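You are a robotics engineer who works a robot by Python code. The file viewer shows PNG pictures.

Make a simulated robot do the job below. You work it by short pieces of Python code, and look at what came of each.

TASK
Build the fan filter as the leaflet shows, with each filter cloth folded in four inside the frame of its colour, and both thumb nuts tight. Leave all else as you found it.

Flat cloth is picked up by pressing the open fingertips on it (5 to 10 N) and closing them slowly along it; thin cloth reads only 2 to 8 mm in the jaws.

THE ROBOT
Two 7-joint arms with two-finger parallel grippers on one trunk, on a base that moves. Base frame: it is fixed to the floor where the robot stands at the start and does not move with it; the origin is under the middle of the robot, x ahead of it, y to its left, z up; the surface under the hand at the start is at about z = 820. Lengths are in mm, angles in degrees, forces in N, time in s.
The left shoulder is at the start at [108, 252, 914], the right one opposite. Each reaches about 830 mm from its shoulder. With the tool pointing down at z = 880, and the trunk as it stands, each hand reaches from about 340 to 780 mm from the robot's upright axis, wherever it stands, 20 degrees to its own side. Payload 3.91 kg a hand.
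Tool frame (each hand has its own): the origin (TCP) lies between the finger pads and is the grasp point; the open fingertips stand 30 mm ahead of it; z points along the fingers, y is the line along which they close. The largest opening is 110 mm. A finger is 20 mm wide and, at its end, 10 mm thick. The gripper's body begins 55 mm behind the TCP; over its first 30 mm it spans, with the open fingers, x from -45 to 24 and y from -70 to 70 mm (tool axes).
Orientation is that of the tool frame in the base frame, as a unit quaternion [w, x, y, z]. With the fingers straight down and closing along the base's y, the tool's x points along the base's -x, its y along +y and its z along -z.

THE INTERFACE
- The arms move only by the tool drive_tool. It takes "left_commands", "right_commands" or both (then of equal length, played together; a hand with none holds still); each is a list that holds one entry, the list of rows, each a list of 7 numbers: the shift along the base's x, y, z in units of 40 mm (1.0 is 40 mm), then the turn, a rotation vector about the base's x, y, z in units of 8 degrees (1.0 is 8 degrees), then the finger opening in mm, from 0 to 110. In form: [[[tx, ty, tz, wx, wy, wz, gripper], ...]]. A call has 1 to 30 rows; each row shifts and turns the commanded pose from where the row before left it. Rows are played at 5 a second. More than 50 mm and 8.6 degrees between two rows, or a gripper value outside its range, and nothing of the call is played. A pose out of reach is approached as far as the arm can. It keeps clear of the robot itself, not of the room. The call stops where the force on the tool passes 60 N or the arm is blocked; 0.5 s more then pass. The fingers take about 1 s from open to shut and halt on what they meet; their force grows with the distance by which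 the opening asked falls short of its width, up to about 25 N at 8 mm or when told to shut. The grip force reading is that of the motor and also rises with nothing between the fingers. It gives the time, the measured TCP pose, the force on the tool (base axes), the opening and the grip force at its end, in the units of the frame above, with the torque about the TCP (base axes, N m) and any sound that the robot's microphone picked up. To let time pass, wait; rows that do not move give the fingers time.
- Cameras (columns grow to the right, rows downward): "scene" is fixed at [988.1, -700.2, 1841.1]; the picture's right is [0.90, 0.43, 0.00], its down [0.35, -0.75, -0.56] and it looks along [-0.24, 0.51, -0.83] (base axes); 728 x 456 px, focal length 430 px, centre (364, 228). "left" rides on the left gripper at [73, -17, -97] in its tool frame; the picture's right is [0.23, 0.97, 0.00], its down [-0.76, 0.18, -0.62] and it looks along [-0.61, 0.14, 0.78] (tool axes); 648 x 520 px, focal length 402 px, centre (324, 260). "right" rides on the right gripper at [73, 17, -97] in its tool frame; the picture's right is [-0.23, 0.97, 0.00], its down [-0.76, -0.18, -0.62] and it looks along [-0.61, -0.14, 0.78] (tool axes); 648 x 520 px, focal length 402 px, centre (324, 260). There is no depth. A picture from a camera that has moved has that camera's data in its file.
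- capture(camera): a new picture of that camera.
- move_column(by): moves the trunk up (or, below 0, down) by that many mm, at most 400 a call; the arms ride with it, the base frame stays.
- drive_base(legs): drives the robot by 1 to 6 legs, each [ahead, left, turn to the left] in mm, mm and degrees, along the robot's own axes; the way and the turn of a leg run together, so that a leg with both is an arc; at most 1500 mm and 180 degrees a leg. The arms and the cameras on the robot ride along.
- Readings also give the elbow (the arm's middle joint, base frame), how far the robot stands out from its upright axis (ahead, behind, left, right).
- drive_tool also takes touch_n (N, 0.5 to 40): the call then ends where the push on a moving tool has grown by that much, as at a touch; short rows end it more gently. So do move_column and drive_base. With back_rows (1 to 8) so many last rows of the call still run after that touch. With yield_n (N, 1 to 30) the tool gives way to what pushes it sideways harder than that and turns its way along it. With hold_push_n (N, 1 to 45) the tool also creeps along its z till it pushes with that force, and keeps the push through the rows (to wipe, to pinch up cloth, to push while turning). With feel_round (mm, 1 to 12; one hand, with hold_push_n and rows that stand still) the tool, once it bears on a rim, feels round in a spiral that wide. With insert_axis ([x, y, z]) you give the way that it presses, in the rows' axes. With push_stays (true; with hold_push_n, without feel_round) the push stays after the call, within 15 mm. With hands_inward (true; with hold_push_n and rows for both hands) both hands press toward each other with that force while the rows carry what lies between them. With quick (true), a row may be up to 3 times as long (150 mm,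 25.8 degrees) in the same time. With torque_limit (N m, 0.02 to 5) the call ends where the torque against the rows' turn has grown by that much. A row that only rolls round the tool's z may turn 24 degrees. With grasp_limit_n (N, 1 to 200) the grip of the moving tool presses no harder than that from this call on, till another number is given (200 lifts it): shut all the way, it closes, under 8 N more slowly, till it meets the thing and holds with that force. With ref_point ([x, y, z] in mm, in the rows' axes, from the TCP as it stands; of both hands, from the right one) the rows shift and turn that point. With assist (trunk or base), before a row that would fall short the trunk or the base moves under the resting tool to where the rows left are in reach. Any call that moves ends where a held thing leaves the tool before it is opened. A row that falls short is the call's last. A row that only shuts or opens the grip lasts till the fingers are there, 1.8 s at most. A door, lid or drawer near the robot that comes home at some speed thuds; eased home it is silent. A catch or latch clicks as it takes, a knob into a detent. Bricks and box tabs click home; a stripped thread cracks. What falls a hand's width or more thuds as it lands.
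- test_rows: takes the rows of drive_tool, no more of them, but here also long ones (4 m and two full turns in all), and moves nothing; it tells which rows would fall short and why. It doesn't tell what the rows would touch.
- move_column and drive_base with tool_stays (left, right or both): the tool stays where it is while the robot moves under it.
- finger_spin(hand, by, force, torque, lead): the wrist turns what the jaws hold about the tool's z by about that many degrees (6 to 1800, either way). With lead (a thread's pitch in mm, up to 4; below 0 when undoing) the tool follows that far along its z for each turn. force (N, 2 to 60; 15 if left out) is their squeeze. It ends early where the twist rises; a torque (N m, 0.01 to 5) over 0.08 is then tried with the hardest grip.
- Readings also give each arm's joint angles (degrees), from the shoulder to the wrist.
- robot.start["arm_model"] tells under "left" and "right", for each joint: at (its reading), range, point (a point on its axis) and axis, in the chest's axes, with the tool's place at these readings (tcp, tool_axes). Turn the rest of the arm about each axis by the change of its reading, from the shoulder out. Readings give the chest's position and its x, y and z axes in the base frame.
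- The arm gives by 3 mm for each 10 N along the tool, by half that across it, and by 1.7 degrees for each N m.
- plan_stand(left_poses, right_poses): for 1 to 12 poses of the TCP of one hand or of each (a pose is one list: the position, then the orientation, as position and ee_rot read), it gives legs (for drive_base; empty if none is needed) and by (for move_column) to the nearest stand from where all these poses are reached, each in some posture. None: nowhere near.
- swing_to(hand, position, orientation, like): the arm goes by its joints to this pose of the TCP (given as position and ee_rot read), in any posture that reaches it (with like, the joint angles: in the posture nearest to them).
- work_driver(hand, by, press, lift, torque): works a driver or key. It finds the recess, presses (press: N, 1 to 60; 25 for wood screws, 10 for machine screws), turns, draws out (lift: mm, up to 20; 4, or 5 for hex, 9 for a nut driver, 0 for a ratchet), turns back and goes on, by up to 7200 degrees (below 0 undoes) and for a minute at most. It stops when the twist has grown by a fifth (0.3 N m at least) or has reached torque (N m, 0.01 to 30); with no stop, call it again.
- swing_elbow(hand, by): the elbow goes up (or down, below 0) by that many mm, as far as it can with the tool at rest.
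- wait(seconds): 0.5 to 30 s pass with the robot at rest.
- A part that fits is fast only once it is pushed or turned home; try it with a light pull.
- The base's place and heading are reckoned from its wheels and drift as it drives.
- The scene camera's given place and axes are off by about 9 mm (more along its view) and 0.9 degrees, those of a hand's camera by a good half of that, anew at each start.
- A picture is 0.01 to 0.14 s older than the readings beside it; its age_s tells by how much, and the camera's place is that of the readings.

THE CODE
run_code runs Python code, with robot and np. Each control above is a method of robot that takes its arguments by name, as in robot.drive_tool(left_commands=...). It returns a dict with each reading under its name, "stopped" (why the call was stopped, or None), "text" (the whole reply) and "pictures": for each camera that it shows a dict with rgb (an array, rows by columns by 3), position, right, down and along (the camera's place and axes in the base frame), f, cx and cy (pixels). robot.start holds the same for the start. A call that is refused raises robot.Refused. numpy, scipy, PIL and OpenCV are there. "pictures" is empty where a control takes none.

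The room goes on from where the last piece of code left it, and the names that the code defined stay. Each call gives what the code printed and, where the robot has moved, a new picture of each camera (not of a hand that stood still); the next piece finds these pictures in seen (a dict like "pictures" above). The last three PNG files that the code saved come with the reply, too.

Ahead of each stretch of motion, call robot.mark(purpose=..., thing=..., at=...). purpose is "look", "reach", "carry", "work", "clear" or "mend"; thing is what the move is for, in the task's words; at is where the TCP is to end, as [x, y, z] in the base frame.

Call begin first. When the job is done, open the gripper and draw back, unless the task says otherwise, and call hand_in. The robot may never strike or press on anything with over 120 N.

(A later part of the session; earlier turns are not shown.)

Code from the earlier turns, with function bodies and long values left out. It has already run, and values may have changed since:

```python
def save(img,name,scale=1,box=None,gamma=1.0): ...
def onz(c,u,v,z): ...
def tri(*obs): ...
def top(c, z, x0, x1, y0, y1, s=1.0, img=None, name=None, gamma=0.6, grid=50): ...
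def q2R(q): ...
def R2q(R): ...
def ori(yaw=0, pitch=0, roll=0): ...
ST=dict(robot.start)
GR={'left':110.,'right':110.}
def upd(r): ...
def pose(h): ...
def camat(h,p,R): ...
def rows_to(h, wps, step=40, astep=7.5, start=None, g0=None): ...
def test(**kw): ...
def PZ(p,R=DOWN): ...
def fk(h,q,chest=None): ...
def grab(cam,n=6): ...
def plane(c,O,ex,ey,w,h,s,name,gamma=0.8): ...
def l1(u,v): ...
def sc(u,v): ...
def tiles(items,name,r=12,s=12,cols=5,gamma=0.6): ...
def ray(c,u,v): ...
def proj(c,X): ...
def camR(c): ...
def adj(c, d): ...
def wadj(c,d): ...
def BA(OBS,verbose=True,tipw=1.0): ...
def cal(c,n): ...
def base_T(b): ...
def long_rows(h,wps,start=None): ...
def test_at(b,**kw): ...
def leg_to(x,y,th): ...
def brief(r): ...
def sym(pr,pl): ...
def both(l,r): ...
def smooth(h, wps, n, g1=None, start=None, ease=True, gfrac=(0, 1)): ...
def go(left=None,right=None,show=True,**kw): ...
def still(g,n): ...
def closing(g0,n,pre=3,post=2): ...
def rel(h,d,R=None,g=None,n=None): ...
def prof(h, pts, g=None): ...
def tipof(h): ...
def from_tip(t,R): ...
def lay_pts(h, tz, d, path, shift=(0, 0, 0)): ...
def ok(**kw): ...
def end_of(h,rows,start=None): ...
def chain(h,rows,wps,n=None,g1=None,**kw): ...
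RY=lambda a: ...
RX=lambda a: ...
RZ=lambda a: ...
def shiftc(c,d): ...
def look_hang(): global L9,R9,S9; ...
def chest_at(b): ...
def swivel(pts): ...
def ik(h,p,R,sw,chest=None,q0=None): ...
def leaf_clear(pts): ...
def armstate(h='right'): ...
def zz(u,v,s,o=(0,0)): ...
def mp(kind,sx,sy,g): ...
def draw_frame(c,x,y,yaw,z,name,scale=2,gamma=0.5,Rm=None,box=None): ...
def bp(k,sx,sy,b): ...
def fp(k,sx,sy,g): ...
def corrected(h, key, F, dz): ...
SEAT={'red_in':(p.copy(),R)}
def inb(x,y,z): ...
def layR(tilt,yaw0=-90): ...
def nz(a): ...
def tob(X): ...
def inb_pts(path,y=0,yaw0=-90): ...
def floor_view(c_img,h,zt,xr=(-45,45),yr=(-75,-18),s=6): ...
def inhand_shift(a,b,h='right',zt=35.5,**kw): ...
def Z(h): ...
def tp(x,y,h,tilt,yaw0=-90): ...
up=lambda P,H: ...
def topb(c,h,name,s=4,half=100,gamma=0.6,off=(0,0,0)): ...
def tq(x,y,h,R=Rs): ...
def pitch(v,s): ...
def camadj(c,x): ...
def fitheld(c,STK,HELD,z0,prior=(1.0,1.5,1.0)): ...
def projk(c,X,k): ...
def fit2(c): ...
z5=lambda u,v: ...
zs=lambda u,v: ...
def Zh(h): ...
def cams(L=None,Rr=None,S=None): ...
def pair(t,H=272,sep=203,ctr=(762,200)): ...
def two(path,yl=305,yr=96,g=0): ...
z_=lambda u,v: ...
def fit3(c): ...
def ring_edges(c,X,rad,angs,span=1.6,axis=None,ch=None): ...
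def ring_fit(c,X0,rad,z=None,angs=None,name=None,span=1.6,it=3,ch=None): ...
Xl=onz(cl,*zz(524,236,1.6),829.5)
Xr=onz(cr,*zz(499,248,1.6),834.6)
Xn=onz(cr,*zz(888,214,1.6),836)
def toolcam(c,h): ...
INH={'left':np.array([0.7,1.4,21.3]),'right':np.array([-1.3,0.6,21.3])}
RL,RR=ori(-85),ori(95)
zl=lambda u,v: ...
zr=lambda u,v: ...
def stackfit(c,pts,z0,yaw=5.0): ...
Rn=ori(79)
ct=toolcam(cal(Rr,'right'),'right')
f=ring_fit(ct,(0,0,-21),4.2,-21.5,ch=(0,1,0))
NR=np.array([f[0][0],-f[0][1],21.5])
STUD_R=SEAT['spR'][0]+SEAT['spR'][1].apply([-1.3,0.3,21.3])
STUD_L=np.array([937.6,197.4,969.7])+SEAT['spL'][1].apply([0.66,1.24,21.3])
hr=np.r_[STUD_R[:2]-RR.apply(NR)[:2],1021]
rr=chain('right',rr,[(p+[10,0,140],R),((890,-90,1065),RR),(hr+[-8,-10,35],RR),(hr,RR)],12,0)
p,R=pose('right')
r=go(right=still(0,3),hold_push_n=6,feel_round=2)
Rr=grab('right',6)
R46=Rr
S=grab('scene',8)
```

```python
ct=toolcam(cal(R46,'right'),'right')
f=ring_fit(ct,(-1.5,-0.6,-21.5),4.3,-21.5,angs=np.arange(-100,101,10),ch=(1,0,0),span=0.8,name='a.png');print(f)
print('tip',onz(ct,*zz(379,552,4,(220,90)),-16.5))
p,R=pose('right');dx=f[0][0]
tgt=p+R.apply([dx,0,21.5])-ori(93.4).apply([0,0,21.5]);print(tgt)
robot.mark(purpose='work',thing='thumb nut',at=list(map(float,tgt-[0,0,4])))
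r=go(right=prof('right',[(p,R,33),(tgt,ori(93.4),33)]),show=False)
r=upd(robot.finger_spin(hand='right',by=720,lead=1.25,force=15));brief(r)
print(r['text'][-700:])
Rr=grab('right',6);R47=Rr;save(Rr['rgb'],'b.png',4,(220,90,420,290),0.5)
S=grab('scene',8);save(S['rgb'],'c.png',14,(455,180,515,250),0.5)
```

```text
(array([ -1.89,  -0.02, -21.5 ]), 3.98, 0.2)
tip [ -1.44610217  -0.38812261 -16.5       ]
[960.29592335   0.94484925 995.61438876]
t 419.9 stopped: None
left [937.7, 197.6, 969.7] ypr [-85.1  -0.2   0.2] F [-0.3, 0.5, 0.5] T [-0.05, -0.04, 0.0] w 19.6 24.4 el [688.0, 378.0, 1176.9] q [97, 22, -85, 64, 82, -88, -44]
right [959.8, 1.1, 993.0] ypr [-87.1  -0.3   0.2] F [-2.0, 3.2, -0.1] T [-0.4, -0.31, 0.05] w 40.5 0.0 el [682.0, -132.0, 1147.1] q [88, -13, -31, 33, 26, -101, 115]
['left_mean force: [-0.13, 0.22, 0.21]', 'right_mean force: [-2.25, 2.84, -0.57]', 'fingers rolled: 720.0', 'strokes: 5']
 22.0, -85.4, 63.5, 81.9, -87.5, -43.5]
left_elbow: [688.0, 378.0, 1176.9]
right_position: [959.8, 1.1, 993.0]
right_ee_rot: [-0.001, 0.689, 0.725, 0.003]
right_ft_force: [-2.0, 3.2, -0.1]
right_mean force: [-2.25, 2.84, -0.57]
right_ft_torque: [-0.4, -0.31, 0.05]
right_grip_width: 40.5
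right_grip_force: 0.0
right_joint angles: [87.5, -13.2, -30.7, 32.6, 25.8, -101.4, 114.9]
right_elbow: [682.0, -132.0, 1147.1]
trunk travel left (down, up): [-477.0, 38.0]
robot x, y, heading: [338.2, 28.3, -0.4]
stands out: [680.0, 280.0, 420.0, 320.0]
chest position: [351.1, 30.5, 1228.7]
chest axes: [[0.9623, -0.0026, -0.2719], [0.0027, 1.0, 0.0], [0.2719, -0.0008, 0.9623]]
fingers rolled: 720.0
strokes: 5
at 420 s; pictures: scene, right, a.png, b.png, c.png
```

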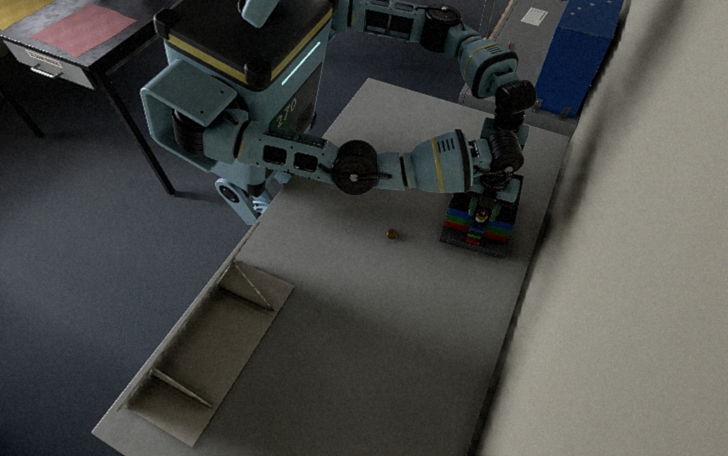

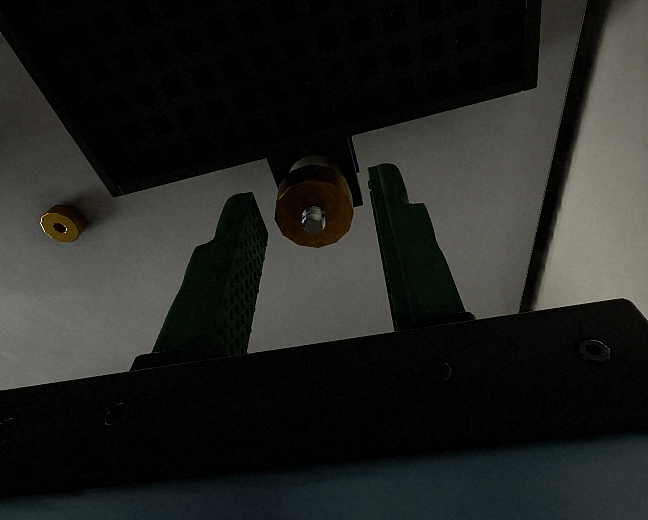

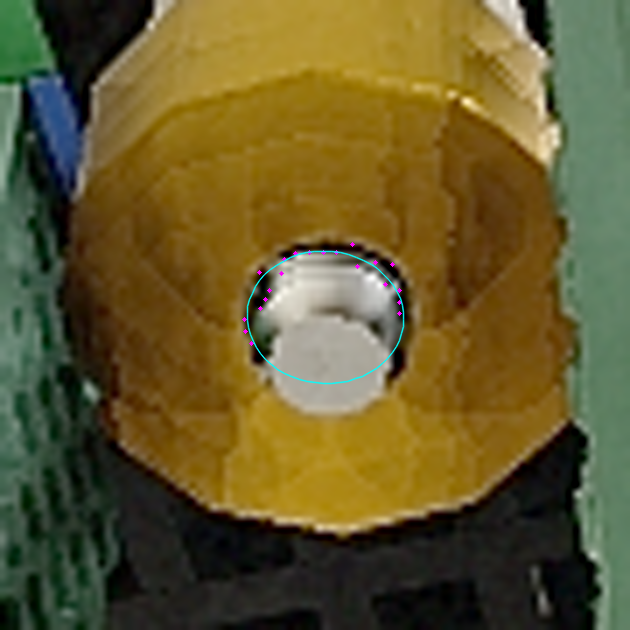

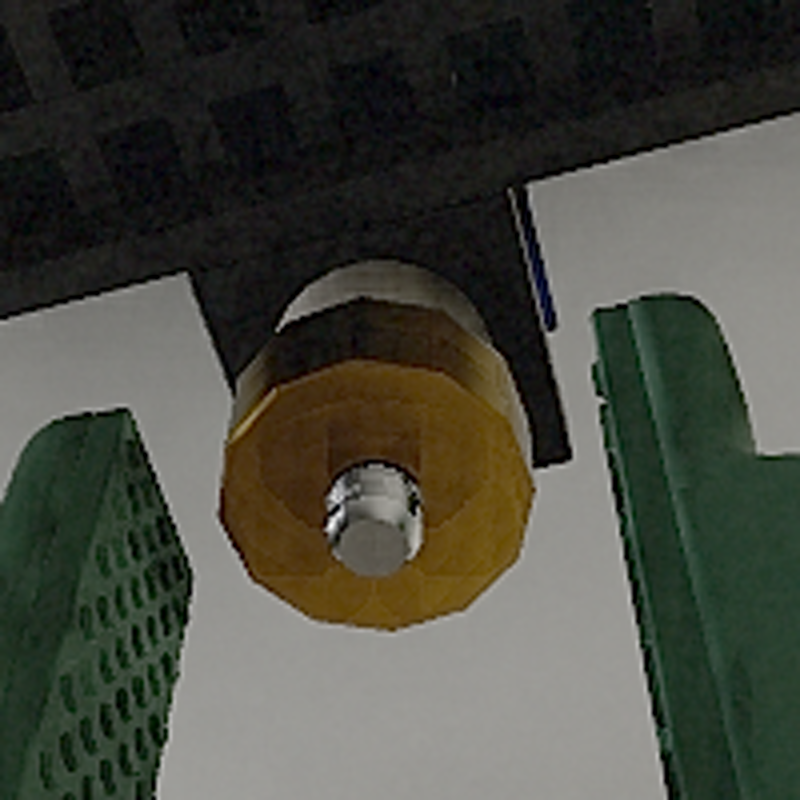

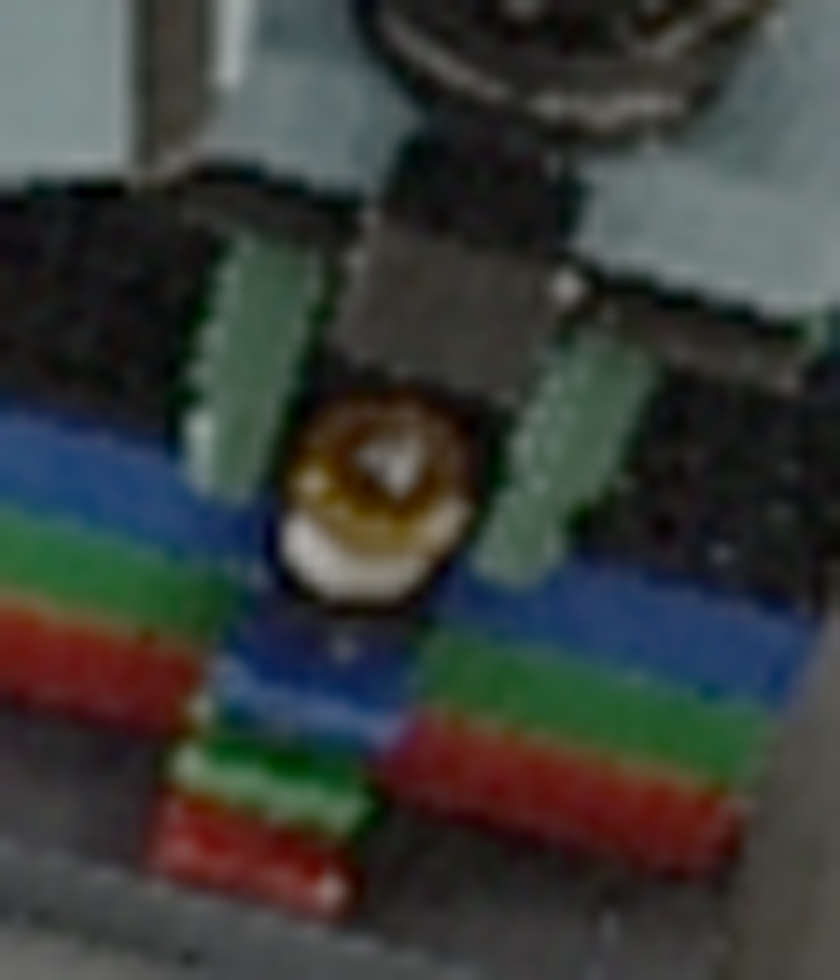

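```python
r=upd(robot.finger_spin(hand='right',by=900,lead=1.25,force=15));brief(r)
Rr=grab('right',6);R48=Rr;save(Rr['rgb'],'b.png',4,(220,90,420,290),0.5)
S=grab('scene',8);save(S['rgb'],'c.png',9,(430,160,540,265),0.5)
L=grab('left',3);save(L['rgb'],'a.png',1.5,None,0.6)
```

```text
t 448.4 stopped: it turns too hard, or the strokes slip, at about 0.25 N m
left [937.5, 197.5, 970.6] ypr [-85.1  -0.2   0.2] F [-0.6, -0.1, 3.0] T [-0.11, 0.02, 0.01] w 19.6 24.9 el [687.9, 378.9, 1177.0] q [97, 22, -85, 64, 82, -88, -43]
right [958.8, 1.8, 991.9] ypr [-34.   -0.    0.5] F [-1.3, 2.4, -0.3] T [-0.29, -0.21, 0.03] w 40.1 0.1 el [684.1, -138.0, 1148.0] q [88, -12, -37, 34, 32, -101, 64]
['left_mean force: [-0.13, 0.21, 2.94]', 'right_mean force: [-1.07, 2.12, -0.13]', 'fingers rolled: 392.0', 'strokes: 5', 'stopped: it turns too hard, or the strokes slip, at about 0.25 N m']
at 448 s; pictures: scene, right, b.png, c.png, a.png
```

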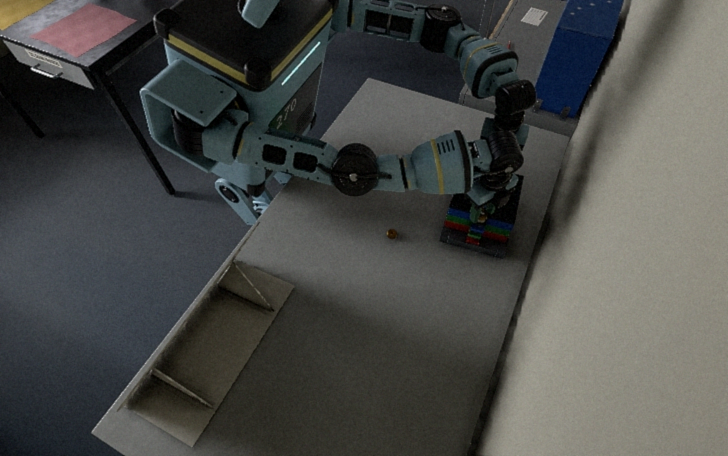

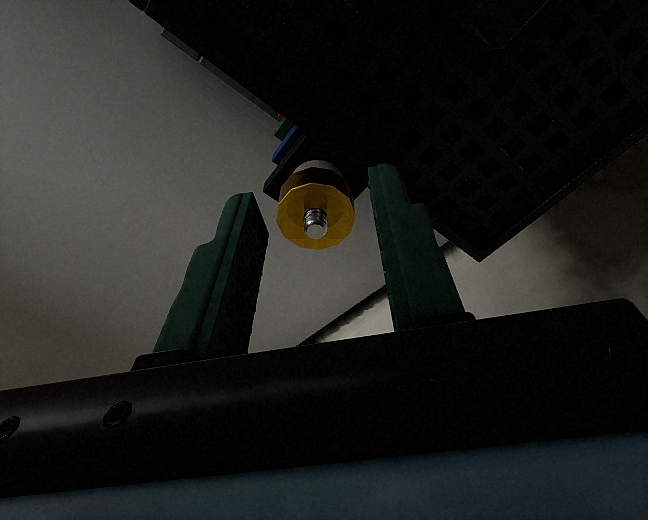

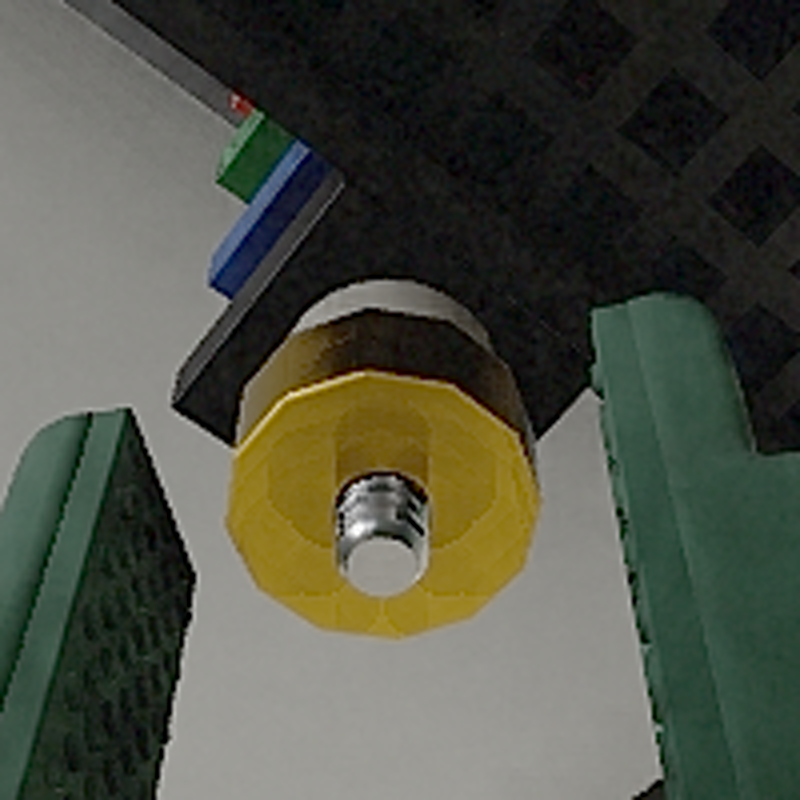

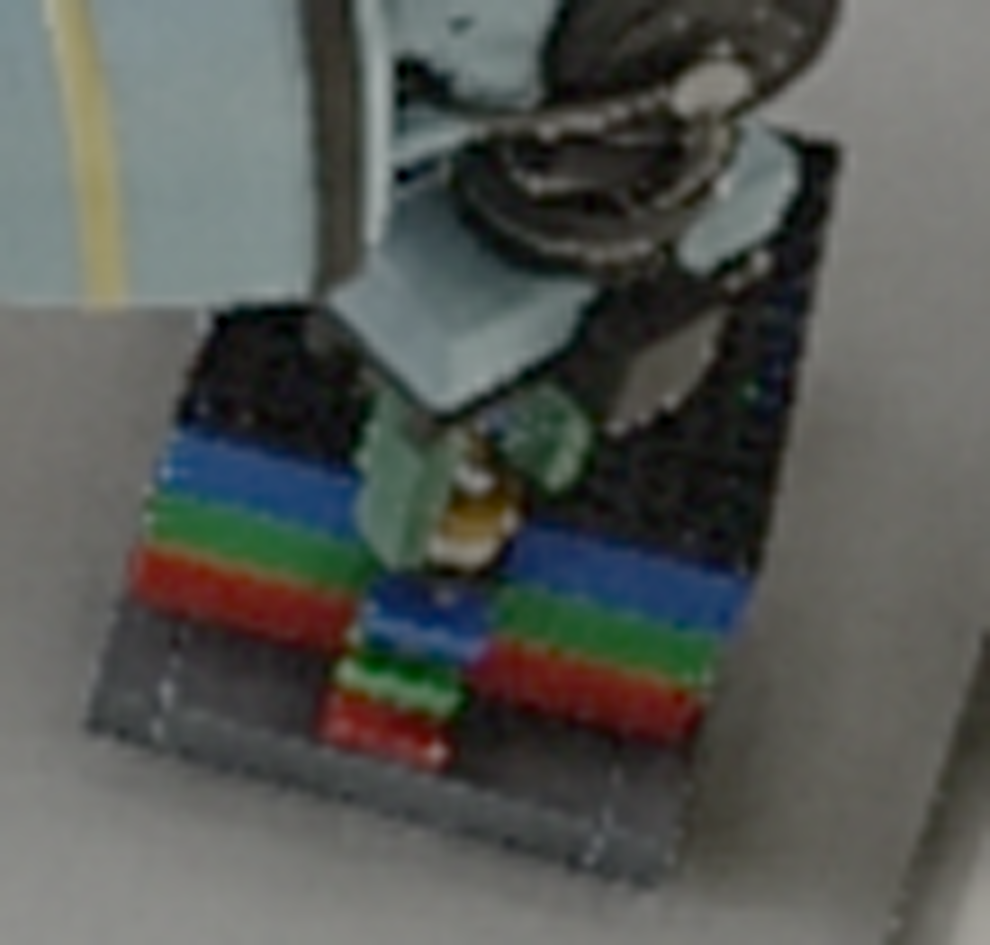

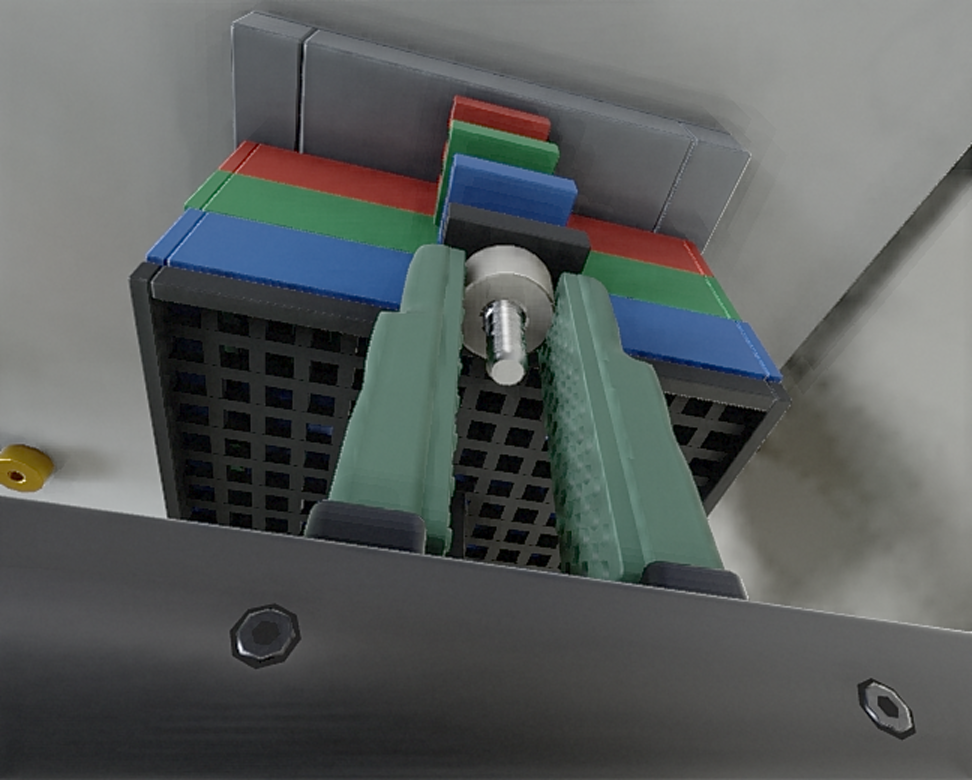

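```python
print(pose('left'),pose('right'),GR)
```

```text
(array([937.5, 197.5, 970.6]), Rotation.from_matrix(array([[-0.08618416,  0.99627555,  0.0027036 ],
                            [ 0.99627555,  0.08617616,  0.00294756],
                            [ 0.0027036 ,  0.00294756, -0.999992  ]]))) (array([958.8,   1.8, 991.9]), Rotation.from_matrix(array([[-0.82933637,  0.55873349,  0.00425133],
                            [ 0.5587495 ,  0.82930635,  0.00706954],
                            [ 0.00042433,  0.00823845, -0.99996597]]))) {'left': 0.0, 'right': 33.0}
at 448 s; pictures: none, as the robot has not moved
```

```python
S=grab('scene',6);Lc=grab('left',6);Rc=grab('right',6)
save(S['rgb'],'s.png',2,None,0.8);save(Lc['rgb'],'l.png',1.5,None,0.7);save(Rc['rgb'],'r.png',1.5,None,0.7)
print(ST['text'])
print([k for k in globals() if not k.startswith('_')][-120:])
```

```text
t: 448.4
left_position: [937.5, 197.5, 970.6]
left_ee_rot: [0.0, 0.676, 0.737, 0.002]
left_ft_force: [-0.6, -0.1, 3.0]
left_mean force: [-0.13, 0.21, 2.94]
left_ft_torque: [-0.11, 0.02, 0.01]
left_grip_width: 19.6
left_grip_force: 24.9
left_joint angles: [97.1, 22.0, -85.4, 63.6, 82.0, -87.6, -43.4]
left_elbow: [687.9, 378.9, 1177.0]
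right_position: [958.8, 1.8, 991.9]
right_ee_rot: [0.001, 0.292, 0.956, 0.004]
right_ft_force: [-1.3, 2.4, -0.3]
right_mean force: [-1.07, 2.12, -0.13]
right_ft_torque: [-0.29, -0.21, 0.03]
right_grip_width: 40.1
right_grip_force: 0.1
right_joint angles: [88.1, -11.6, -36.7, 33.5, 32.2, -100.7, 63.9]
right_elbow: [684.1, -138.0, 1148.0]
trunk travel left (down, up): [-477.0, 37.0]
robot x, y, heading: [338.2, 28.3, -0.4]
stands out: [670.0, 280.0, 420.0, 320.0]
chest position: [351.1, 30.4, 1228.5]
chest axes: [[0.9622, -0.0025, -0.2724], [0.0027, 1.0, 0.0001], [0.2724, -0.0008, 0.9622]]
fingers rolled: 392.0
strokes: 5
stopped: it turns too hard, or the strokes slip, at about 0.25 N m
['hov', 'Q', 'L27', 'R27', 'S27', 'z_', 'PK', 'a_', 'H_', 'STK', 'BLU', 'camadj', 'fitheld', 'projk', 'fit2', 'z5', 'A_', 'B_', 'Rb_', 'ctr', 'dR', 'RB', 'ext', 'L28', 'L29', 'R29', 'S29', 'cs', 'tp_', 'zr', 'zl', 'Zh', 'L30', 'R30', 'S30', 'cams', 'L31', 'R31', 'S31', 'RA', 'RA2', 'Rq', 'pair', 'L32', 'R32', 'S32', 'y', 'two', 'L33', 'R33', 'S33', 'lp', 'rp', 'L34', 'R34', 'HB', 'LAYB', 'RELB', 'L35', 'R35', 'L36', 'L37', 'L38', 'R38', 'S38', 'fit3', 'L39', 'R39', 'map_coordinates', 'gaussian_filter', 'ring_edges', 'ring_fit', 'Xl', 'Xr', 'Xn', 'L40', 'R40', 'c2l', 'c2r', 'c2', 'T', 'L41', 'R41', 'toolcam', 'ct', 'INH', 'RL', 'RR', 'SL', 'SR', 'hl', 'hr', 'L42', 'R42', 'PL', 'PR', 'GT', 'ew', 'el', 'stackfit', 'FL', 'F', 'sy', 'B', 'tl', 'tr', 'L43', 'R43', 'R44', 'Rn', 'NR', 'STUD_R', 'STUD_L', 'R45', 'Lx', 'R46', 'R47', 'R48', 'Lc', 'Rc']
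at 448 s; pictures: s.png, l.png, r.png
```

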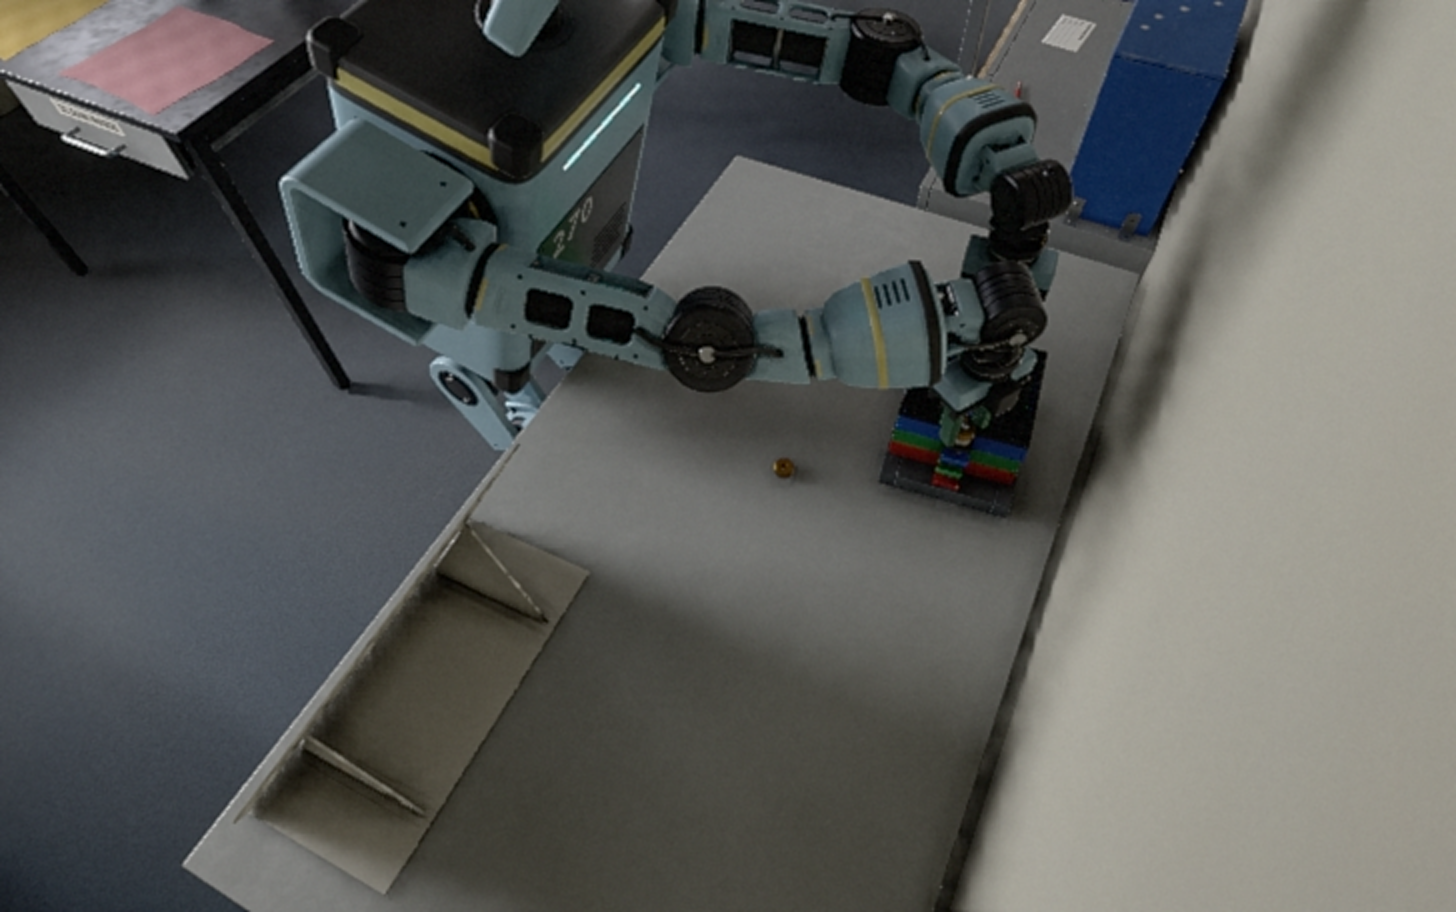

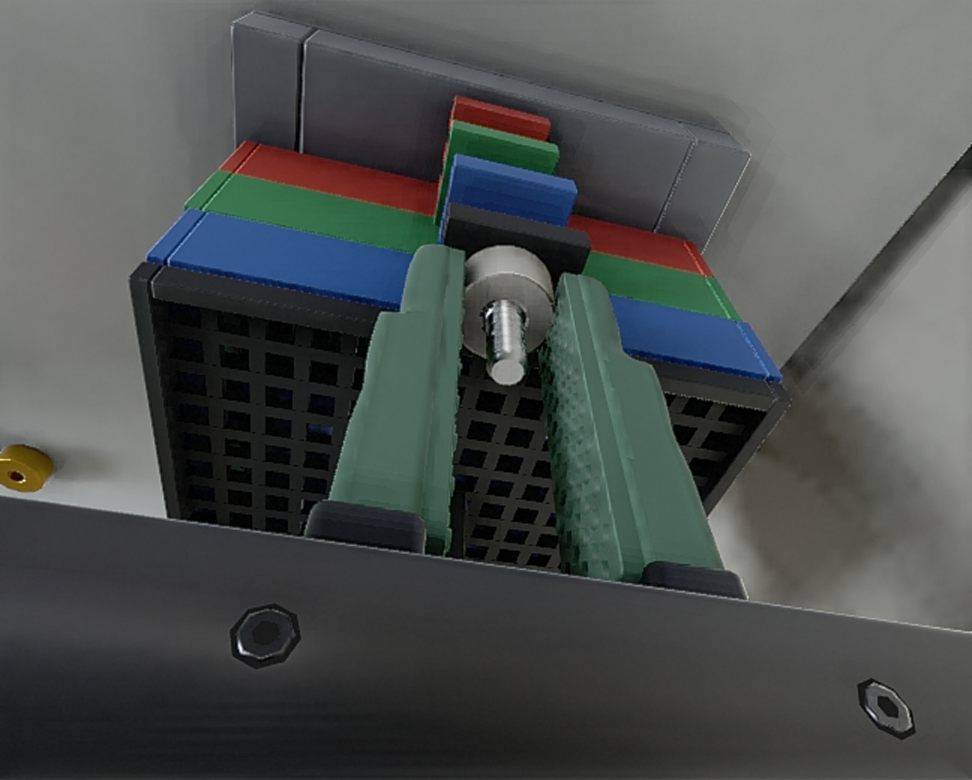

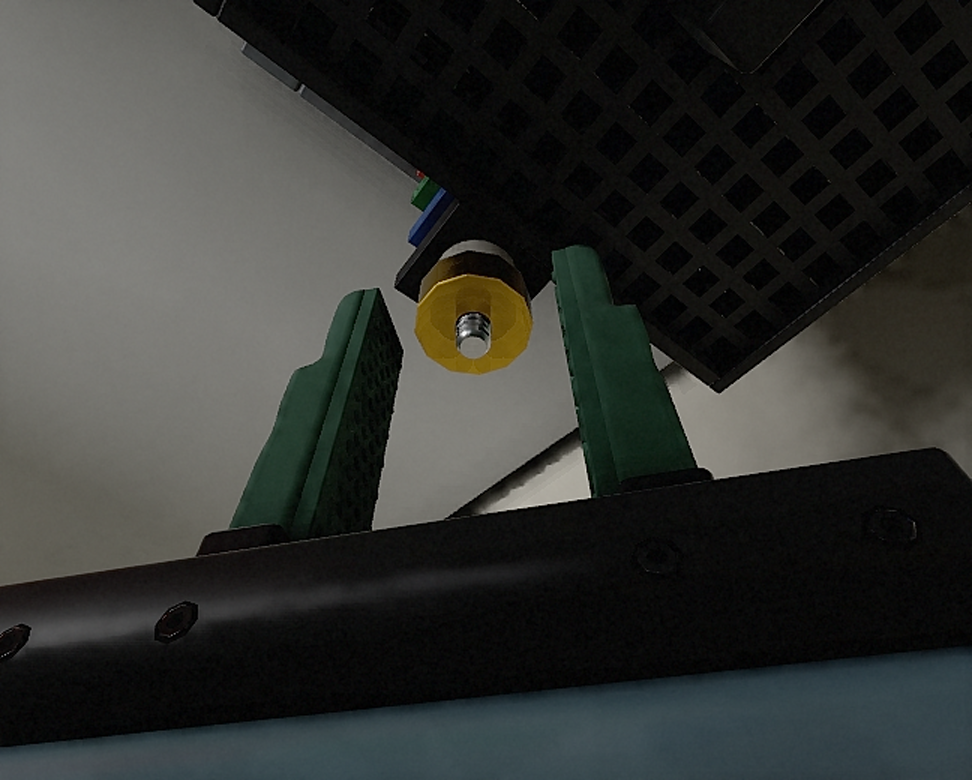

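```python
for h in ('left','right'):
    print(h,[ (j.get('range')) for j in robot.start['arm_model'][h]['joints']] if 'joints' in robot.start['arm_model'][h] else robot.start['arm_model'][h])
print('INH',INH,'NR',NR,STUD_R,STUD_L,'Xn',Xn,'Xl',Xl,'Xr',Xr)
cr=toolcam(cal(Rc,'right'),'right')
u,v=473/1.5,325/1.5
for z in(-18,-20,-22,-24): print(z,onz(cr,u,v,z).round(1))
print(ring_fit(cr,onz(cr,u,v,-21),13.4,name='a.png'))
cl=cal(Lc,'left')
print('nut L cam',onz(cl,15/1.5,474/1.5,828.5))
cs_=cams(S=S)[0]
print('nut scene',onz(cs_,783/2,466/2,828.5))
```

```text
left {'at': [151.72, 37.85, -73.32, 100.3, 114.42, -115.15, 70.45], 'range': [[-66.0, 170.0], [-23.0, 147.0], [-147.0, 147.0], [2.0, 144.0], [-164.0, 164.0], [-115.0, 115.0], [-172.0, 172.0]], 'point': [[20.0, 182.0, 0.0], [20.0, 252.0, 0.0], [57.4, 313.3, 69.4], [145.3, 433.5, 251.0], [152.4, 363.6, 326.1], [143.6, 185.2, 434.4], [179.0, 185.2, 392.3]], 'axis': [[0.0, -1.0, 0.0], [-0.8807, 0.0, 0.4738], [-0.3741, -0.6135, -0.6954], [0.927, -0.2267, -0.2987], [0.0417, 0.854, -0.5187], [-0.7226, -0.3327, -0.6059], [-0.6423, -0.0007, 0.7665]], 'slides': [False, False, False, False, False, False, False], 'tcp': [265.7, 185.3, 288.8], 'tool_axes': [[-0.7665, 0.0021, -0.6423], [0.0011, 1.0, 0.0019], [0.6423, 0.0007, -0.7665]]}
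right {'at': [149.55, 52.48, -70.09, 115.43, 117.49, -115.43, 71.32], 'range': [[-66.0, 170.0], [-23.0, 147.0], [-147.0, 147.0], [2.0, 144.0], [-164.0, 164.0], [-115.0, 115.0], [-172.0, 172.0]], 'point': [[20.0, -182.0, 0.0], [20.0, -252.0, 0.0], [50.8, -331.2, 52.4], [125.3, -498.8, 199.2], [129.2, -428.6, 274.2], [117.4, -249.4, 380.9], [153.3, -249.7, 339.2]], 'axis': [[0.0, -1.0, 0.0], [0.8621, 0.0, -0.5068], [0.3087, -0.7931, 0.525], [-0.9474, -0.2074, 0.2437], [-0.0563, 0.8578, 0.5109], [0.7168, -0.3215, 0.6187], [0.6519, -0.006, -0.7583]], 'slides': [False, False, False, False, False, False, False], 'tcp': [241.3, -250.5, 236.8], 'tool_axes': [[-0.7583, 0.0012, -0.6519], [0.0049, 1.0, -0.0038], [0.6519, -0.006, -0.7583]]}
INH {'left': array([ 0.7,  1.4, 21.3]), 'right': array([-1.3,  0.6, 21.3])} NR [-1.28  0.63 21.5 ] [960.27831341   0.85759646 958.89082767] [938.83608676 198.22718335 948.40560972] Xn [749.51703812 -61.86714192 836.        ] Xl [671.28841809  50.43057903 829.5       ] Xr [856.51124185 -75.27222194 834.6       ]
-18 [  1.2  -1.  -18. ]
-20 [ -0.1  -0.7 -20. ]
-22 [ -1.3  -0.4 -22. ]
-24 [ -2.5  -0.  -24. ]
(array([  1.27,  -0.96, -17.32]), 13.4, 0.15)
nut L cam [741.00091426 -57.81371484 828.5       ]
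nut scene [742.96453928 -64.29790121 828.5       ]
at 448 s; pictures: a.png
```

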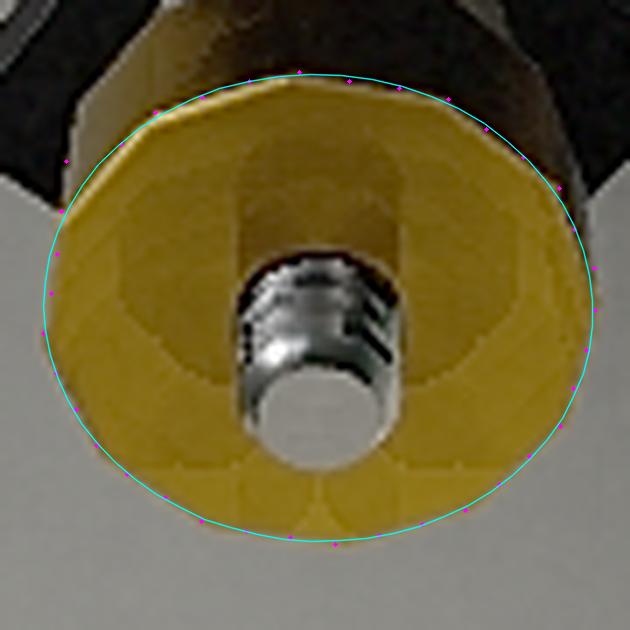

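```python
def flats(c,X,rad=13.4,angs=None):
    angs=np.radians(np.arange(0,360,2.5)) if angs is None else np.radians(angs)
    E=ring_edges(c,np.array(X,float),rad,angs,1.3)
    P=np.array([onz(c,u,v,X[2])[:2] for u,v,_ in E])-X[:2];r=np.linalg.norm(P,axis=1);a=np.arctan2(P[:,1],P[:,0])
    A=np.c_[np.ones_like(a),np.cos(a),np.sin(a),np.cos(2*a),np.sin(2*a),np.cos(12*a),np.sin(12*a)]
    w=np.ones_like(a)
    for _ in range(4):
        k=np.linalg.lstsq(A*w[:,None],r*w,rcond=None)[0];w=1/np.sqrt(1+((A@k-r)/.1)**2)
    vert=np.degrees(np.arctan2(k[6],k[5]))/12
    return round((vert+15)%30,1),round(float(np.hypot(k[5],k[6])),3)   # direction of a flat's normal (mod 30), amplitude
print('flat normal in flipped tool frame',flats(cr,np.array([1.27,-.96,-17.3])))
crb=cal(Rc,'right');p,R=pose('right');Xb=p+R.apply([1.27,.96,17.3])
print(Xb,'flat normal base',flats(crb,Xb))
for z in(17.3,19,21): print(z,p+R.apply(onz(cr,*proj(cr,np.array([1.27,-.96,-17.32])),-z)*[1,-1,-1]))
rows=smooth('right',[([959,1.8,991.9],ori(95))],None,40)
print(len(rows));print(robot.test_rows(right_commands=[rows])['text'])
```

```text
flat normal in flipped tool frame (np.float64(7.1), 0.182)
[958.35667495   3.42804892 974.60903648] flat normal base (np.float64(3.1), 0.186)
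17.3 [958.3484046    3.43772342 974.60906971]
19 [959.05861091   2.62740924 972.90630255]
21 [959.89414774   1.67409844 970.90304706]
20
every row is in reach
at 448 s; pictures: scene
```

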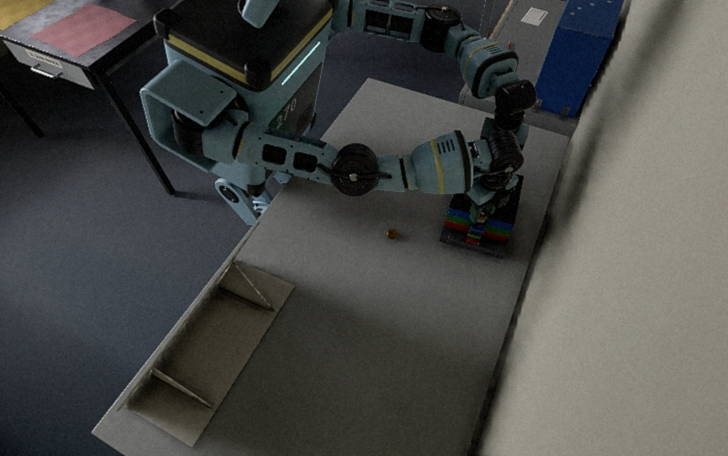

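```python
GR['right']=40.0
robot.mark(purpose='reach',thing='right thumb nut (to steady the filter)',at=[959.5,1.8,991.9])
p,R=pose('right')
# pure roll rows, eased
steps=[10,18,22,22,22,18,10,5]
rows=[[0,0,0,0,0,s/8,40.0] for s in steps]
ax=R.apply([0,0,-1])
rows=[[0,0,0,*map(float,ax*s/8),40.0] for s in steps]
print(sum(steps),ok(right=rows))
r=go(right=rows)
```

```text
127 True
t 450.4 stopped: None
left [937.4, 197.6, 970.5] ypr [-85.1   0.    0.2] F [-0.6, 0.3, 2.6] T [-0.06, 0.0, 0.0] w 19.6 25.3 el [687.9, 378.9, 1177.0] q [97, 22, -85, 64, 82, -88, -43]
right [959.7, 1.4, 991.7] ypr [93.1  0.5 -0.3] F [0.0, 0.2, -0.2] T [-0.02, -0.01, 0.01] w 40.1 0.1 el [689.1, -146.9, 1156.9] q [91, -9, -48, 33, 44, -98, -61]
["right joints allow a turn about the tool's z of: [240.0, -110.0]"]
at 450 s; pictures: scene, right
```

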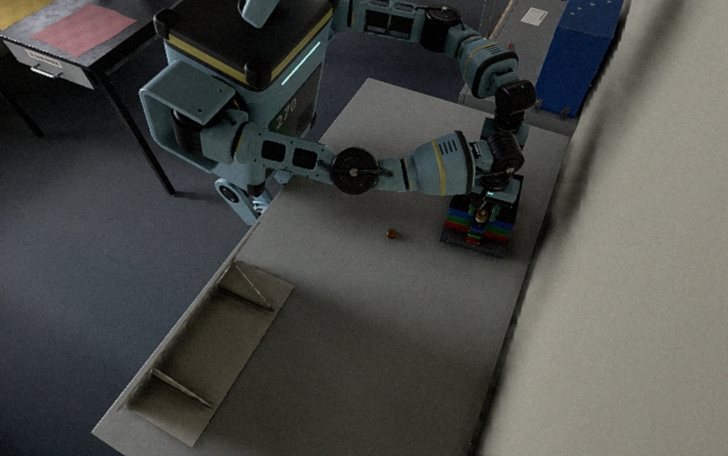

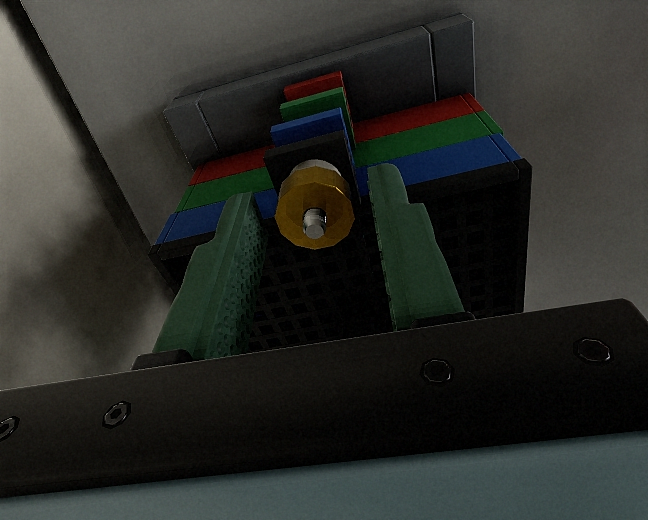

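```python
Rc=grab('right',6);cr=toolcam(cal(Rc,'right'),'right')
print(ring_fit(cr,onz(cr,315,208,-19),13.4,name='a.png'))
def leftpath(end,yaw=-85):
    p,R=pose('left')
    rows=prof('left',[(p,R,30),(p,R,36),(p+[0,0,12],R,36),(p+[0,0,32],R,36)])
    return chain('left',rows,[(p+[-10,0,75],R),([760,190,1010],R),([735,100,900],ori(yaw)),(end,ori(yaw))],None,44)
rows=leftpath([741,-56,882])
print(len(rows));P_,R_=pose('left')
for x in rows:
    P_=P_+np.array(x[:3])*40;print(P_.round(0),round(x[6]),end=' | ')
full=rows+[[0,0,-0.8,0,0,0,44]]
print(robot.test_rows(left_commands=[full])['text'])
def segd(P,A,B):
    P,A,B=map(np.array,(P,A,B));t=np.clip((P-A)@(B-A)/((B-A)@(B-A)),0,1);return np.linalg.norm(P-A-t*(B-A))
E=ST['right_elbow'];W=pose('right')[0]+[0,0,190]
print([round(segd(np.array(q)+[0,0,190],E,W)) for q in([741,-56,882],[741,-56,850],[740,0,895])])
```

```text
(array([  9.07,  -3.96, -13.33]), 13.4, 0.47)
16
[937. 198. 970.] 30 | [937. 198. 970.] 36 | [937. 198. 982.] 36 | [ 937.  198. 1002.] 36 | [ 923.  197. 1016.] 36 | [ 885.  190. 1017.] 37 | [ 850.  179. 1007.] 38 | [819. 164. 992.] 39 | [793. 143. 973.] 39 | [772. 118. 953.] 40 | [757.  89. 933.] 41 | [747.  57. 915.] 42 | [742.  22. 901.] 42 | [740. -15. 889.] 43 | [741. -43. 884.] 44 | [741. -56. 882.] 44 | every row is in reach
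[107, 135, 132]
at 450 s; pictures: scene, a.png
```

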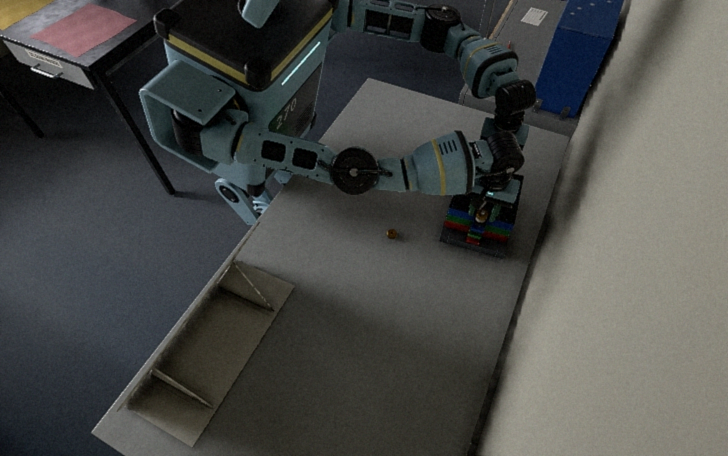

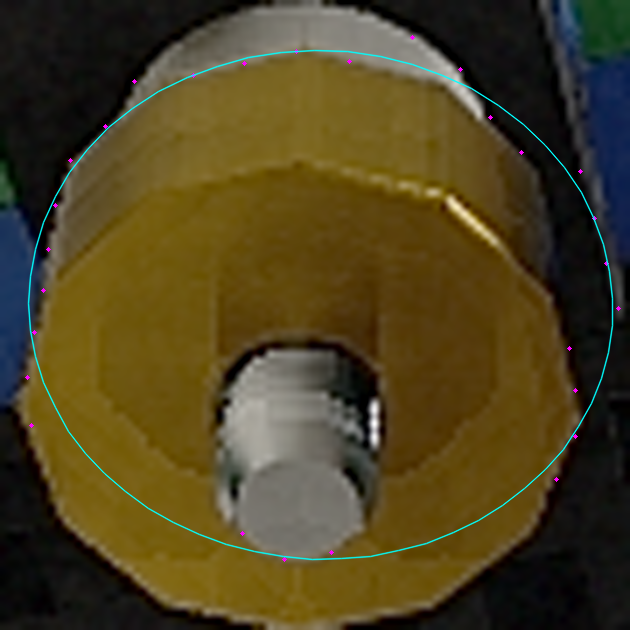

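```python
print(ring_fit(cr,onz(cr,315,217,-19),13.4,span=1.0))
robot.mark(purpose='clear',thing='right elbow, out of the way to the second thumb nut',at=[959.7,1.4,991.7])
r=upd(robot.swing_elbow(hand='right',by=70));brief(r)
E=ST['right_elbow'];W=pose('right')[0]+[0,0,190]
print([round(segd(np.array(q)+[0,0,190],E,W)) for q in([741,-56,882],[741,-56,850],[740,0,895])])
```

```text
(array([  2.08,  -1.11, -17.25]), 13.4, 0.14)
t 452.7 stopped: None
left [937.5, 197.5, 970.3] ypr [-85.1  -0.2   0.2] F [0.6, 0.6, 3.0] T [-0.07, 0.05, 0.0] w 19.6 25.2 el [687.1, 377.9, 1178.0] q [97, 22, -85, 63, 82, -87, -44]
right [959.4, 1.7, 991.9] ypr [92.8  0.5 -0.3] F [-0.2, 0.1, -0.3] T [0.0, -0.04, 0.0] w 40.1 0.1 el [697.0, -159.2, 1225.0] q [108, -6, -112, 33, 110, -80, -56]
[153, 182, 166]
at 453 s; pictures: scene
```

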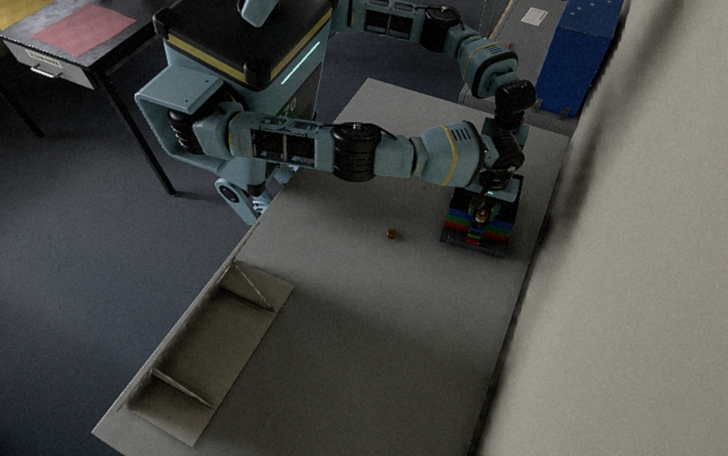

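```python
rows=leftpath([741,-56,880])
assert ok(left=rows)
robot.mark(purpose='reach',thing='second thumb nut',at=[741,-56,850.5])
r=go(left=rows)
Lc=grab('left',6);save(Lc['rgb'],'l.png',1.5,None,0.8)
```

```text
t 456.8 stopped: None
left [741.3, -56.5, 878.6] ypr [-85.1  -0.    0. ] F [0.2, 0.3, -0.1] T [-0.05, 0.04, 0.0] w 43.7 0.1 el [682.0, 244.0, 1107.1] q [86, -1, -93, 81, 70, -85, -1]
right [959.5, 1.7, 991.4] ypr [92.8  0.5 -0.3] F [-0.2, 0.1, -0.4] T [0.0, -0.02, 0.0] w 40.1 0.0 el [698.1, -159.9, 1224.0] q [108, -6, -112, 33, 110, -80, -56]
["left joints allow a turn about the tool's z of: [170.0, -200.0]"]
at 457 s; pictures: scene, left, l.png
```

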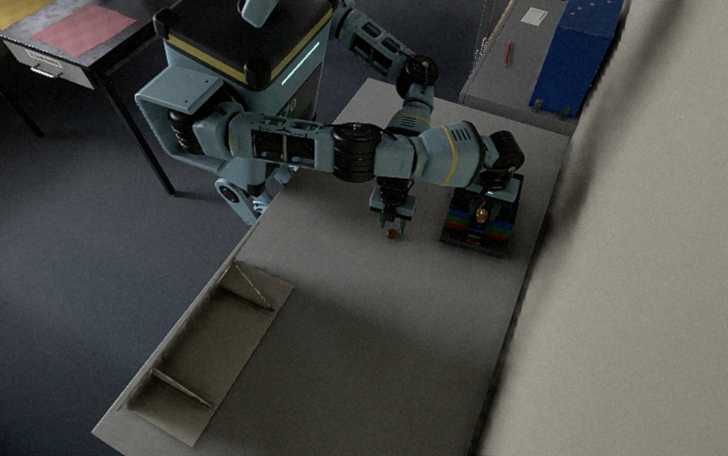

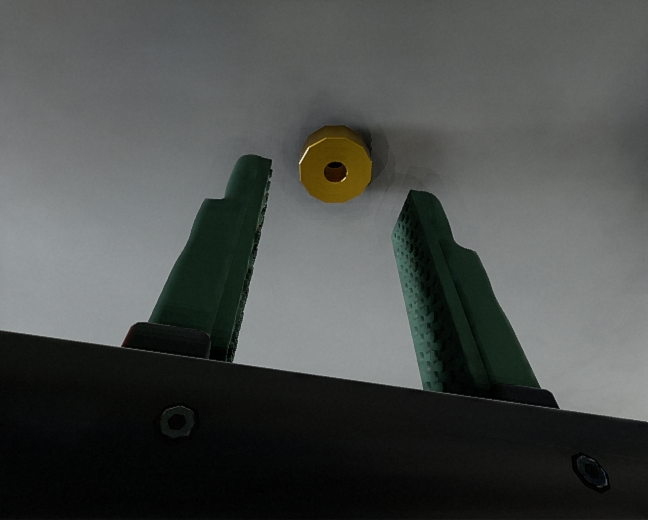

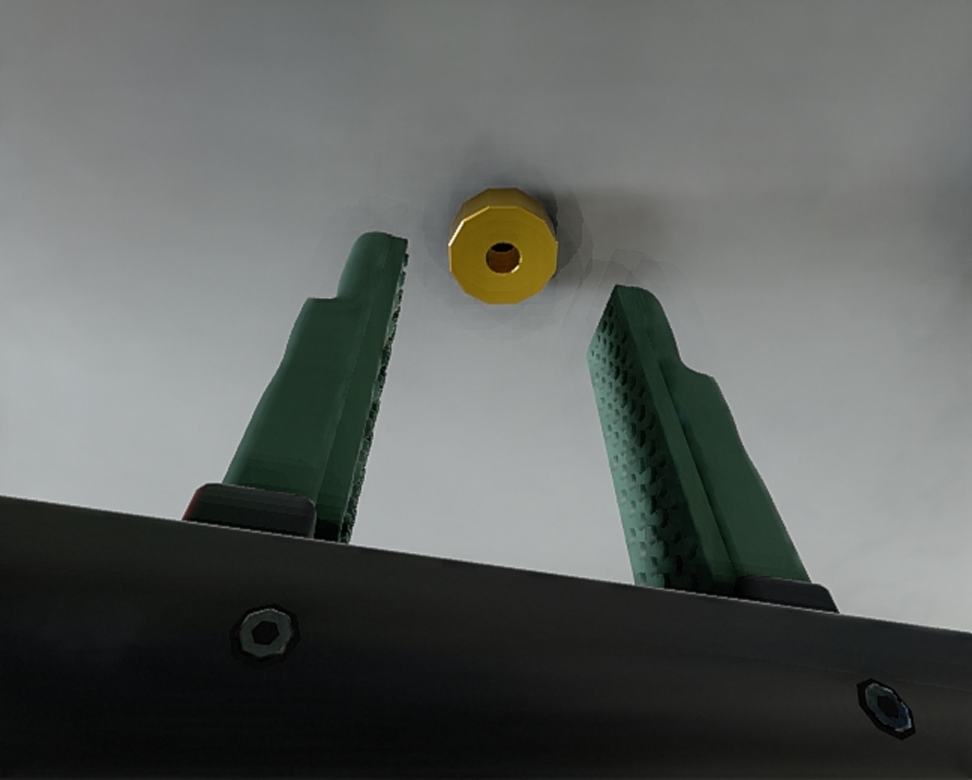

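```python
cl=cal(Lc,'left')
X0=onz(cl,335,170,828.5);print(X0)
print(ring_fit(cl,X0,13.4,span=1.0,name='a.png'))
print(ring_fit(cl,X0,13.4,z=828.5,span=1.0))
Xf=ring_fit(cl,X0,13.4,span=1.0)[0]
print(flats(cl,Xf))
Rc2=grab('right',6);save(Rc2['rgb'],'r.png',2,(130,0,560,330),0.6)
```

```text
[742.55679128 -55.63489875 828.5       ]
(array([743.24, -56.88, 827.3 ]), 13.4, 0.2)
(array([743.02, -56.3 , 828.5 ]), 13.28, 0.2)
(np.float64(18.0), 0.179)
at 457 s; pictures: a.png, r.png
```

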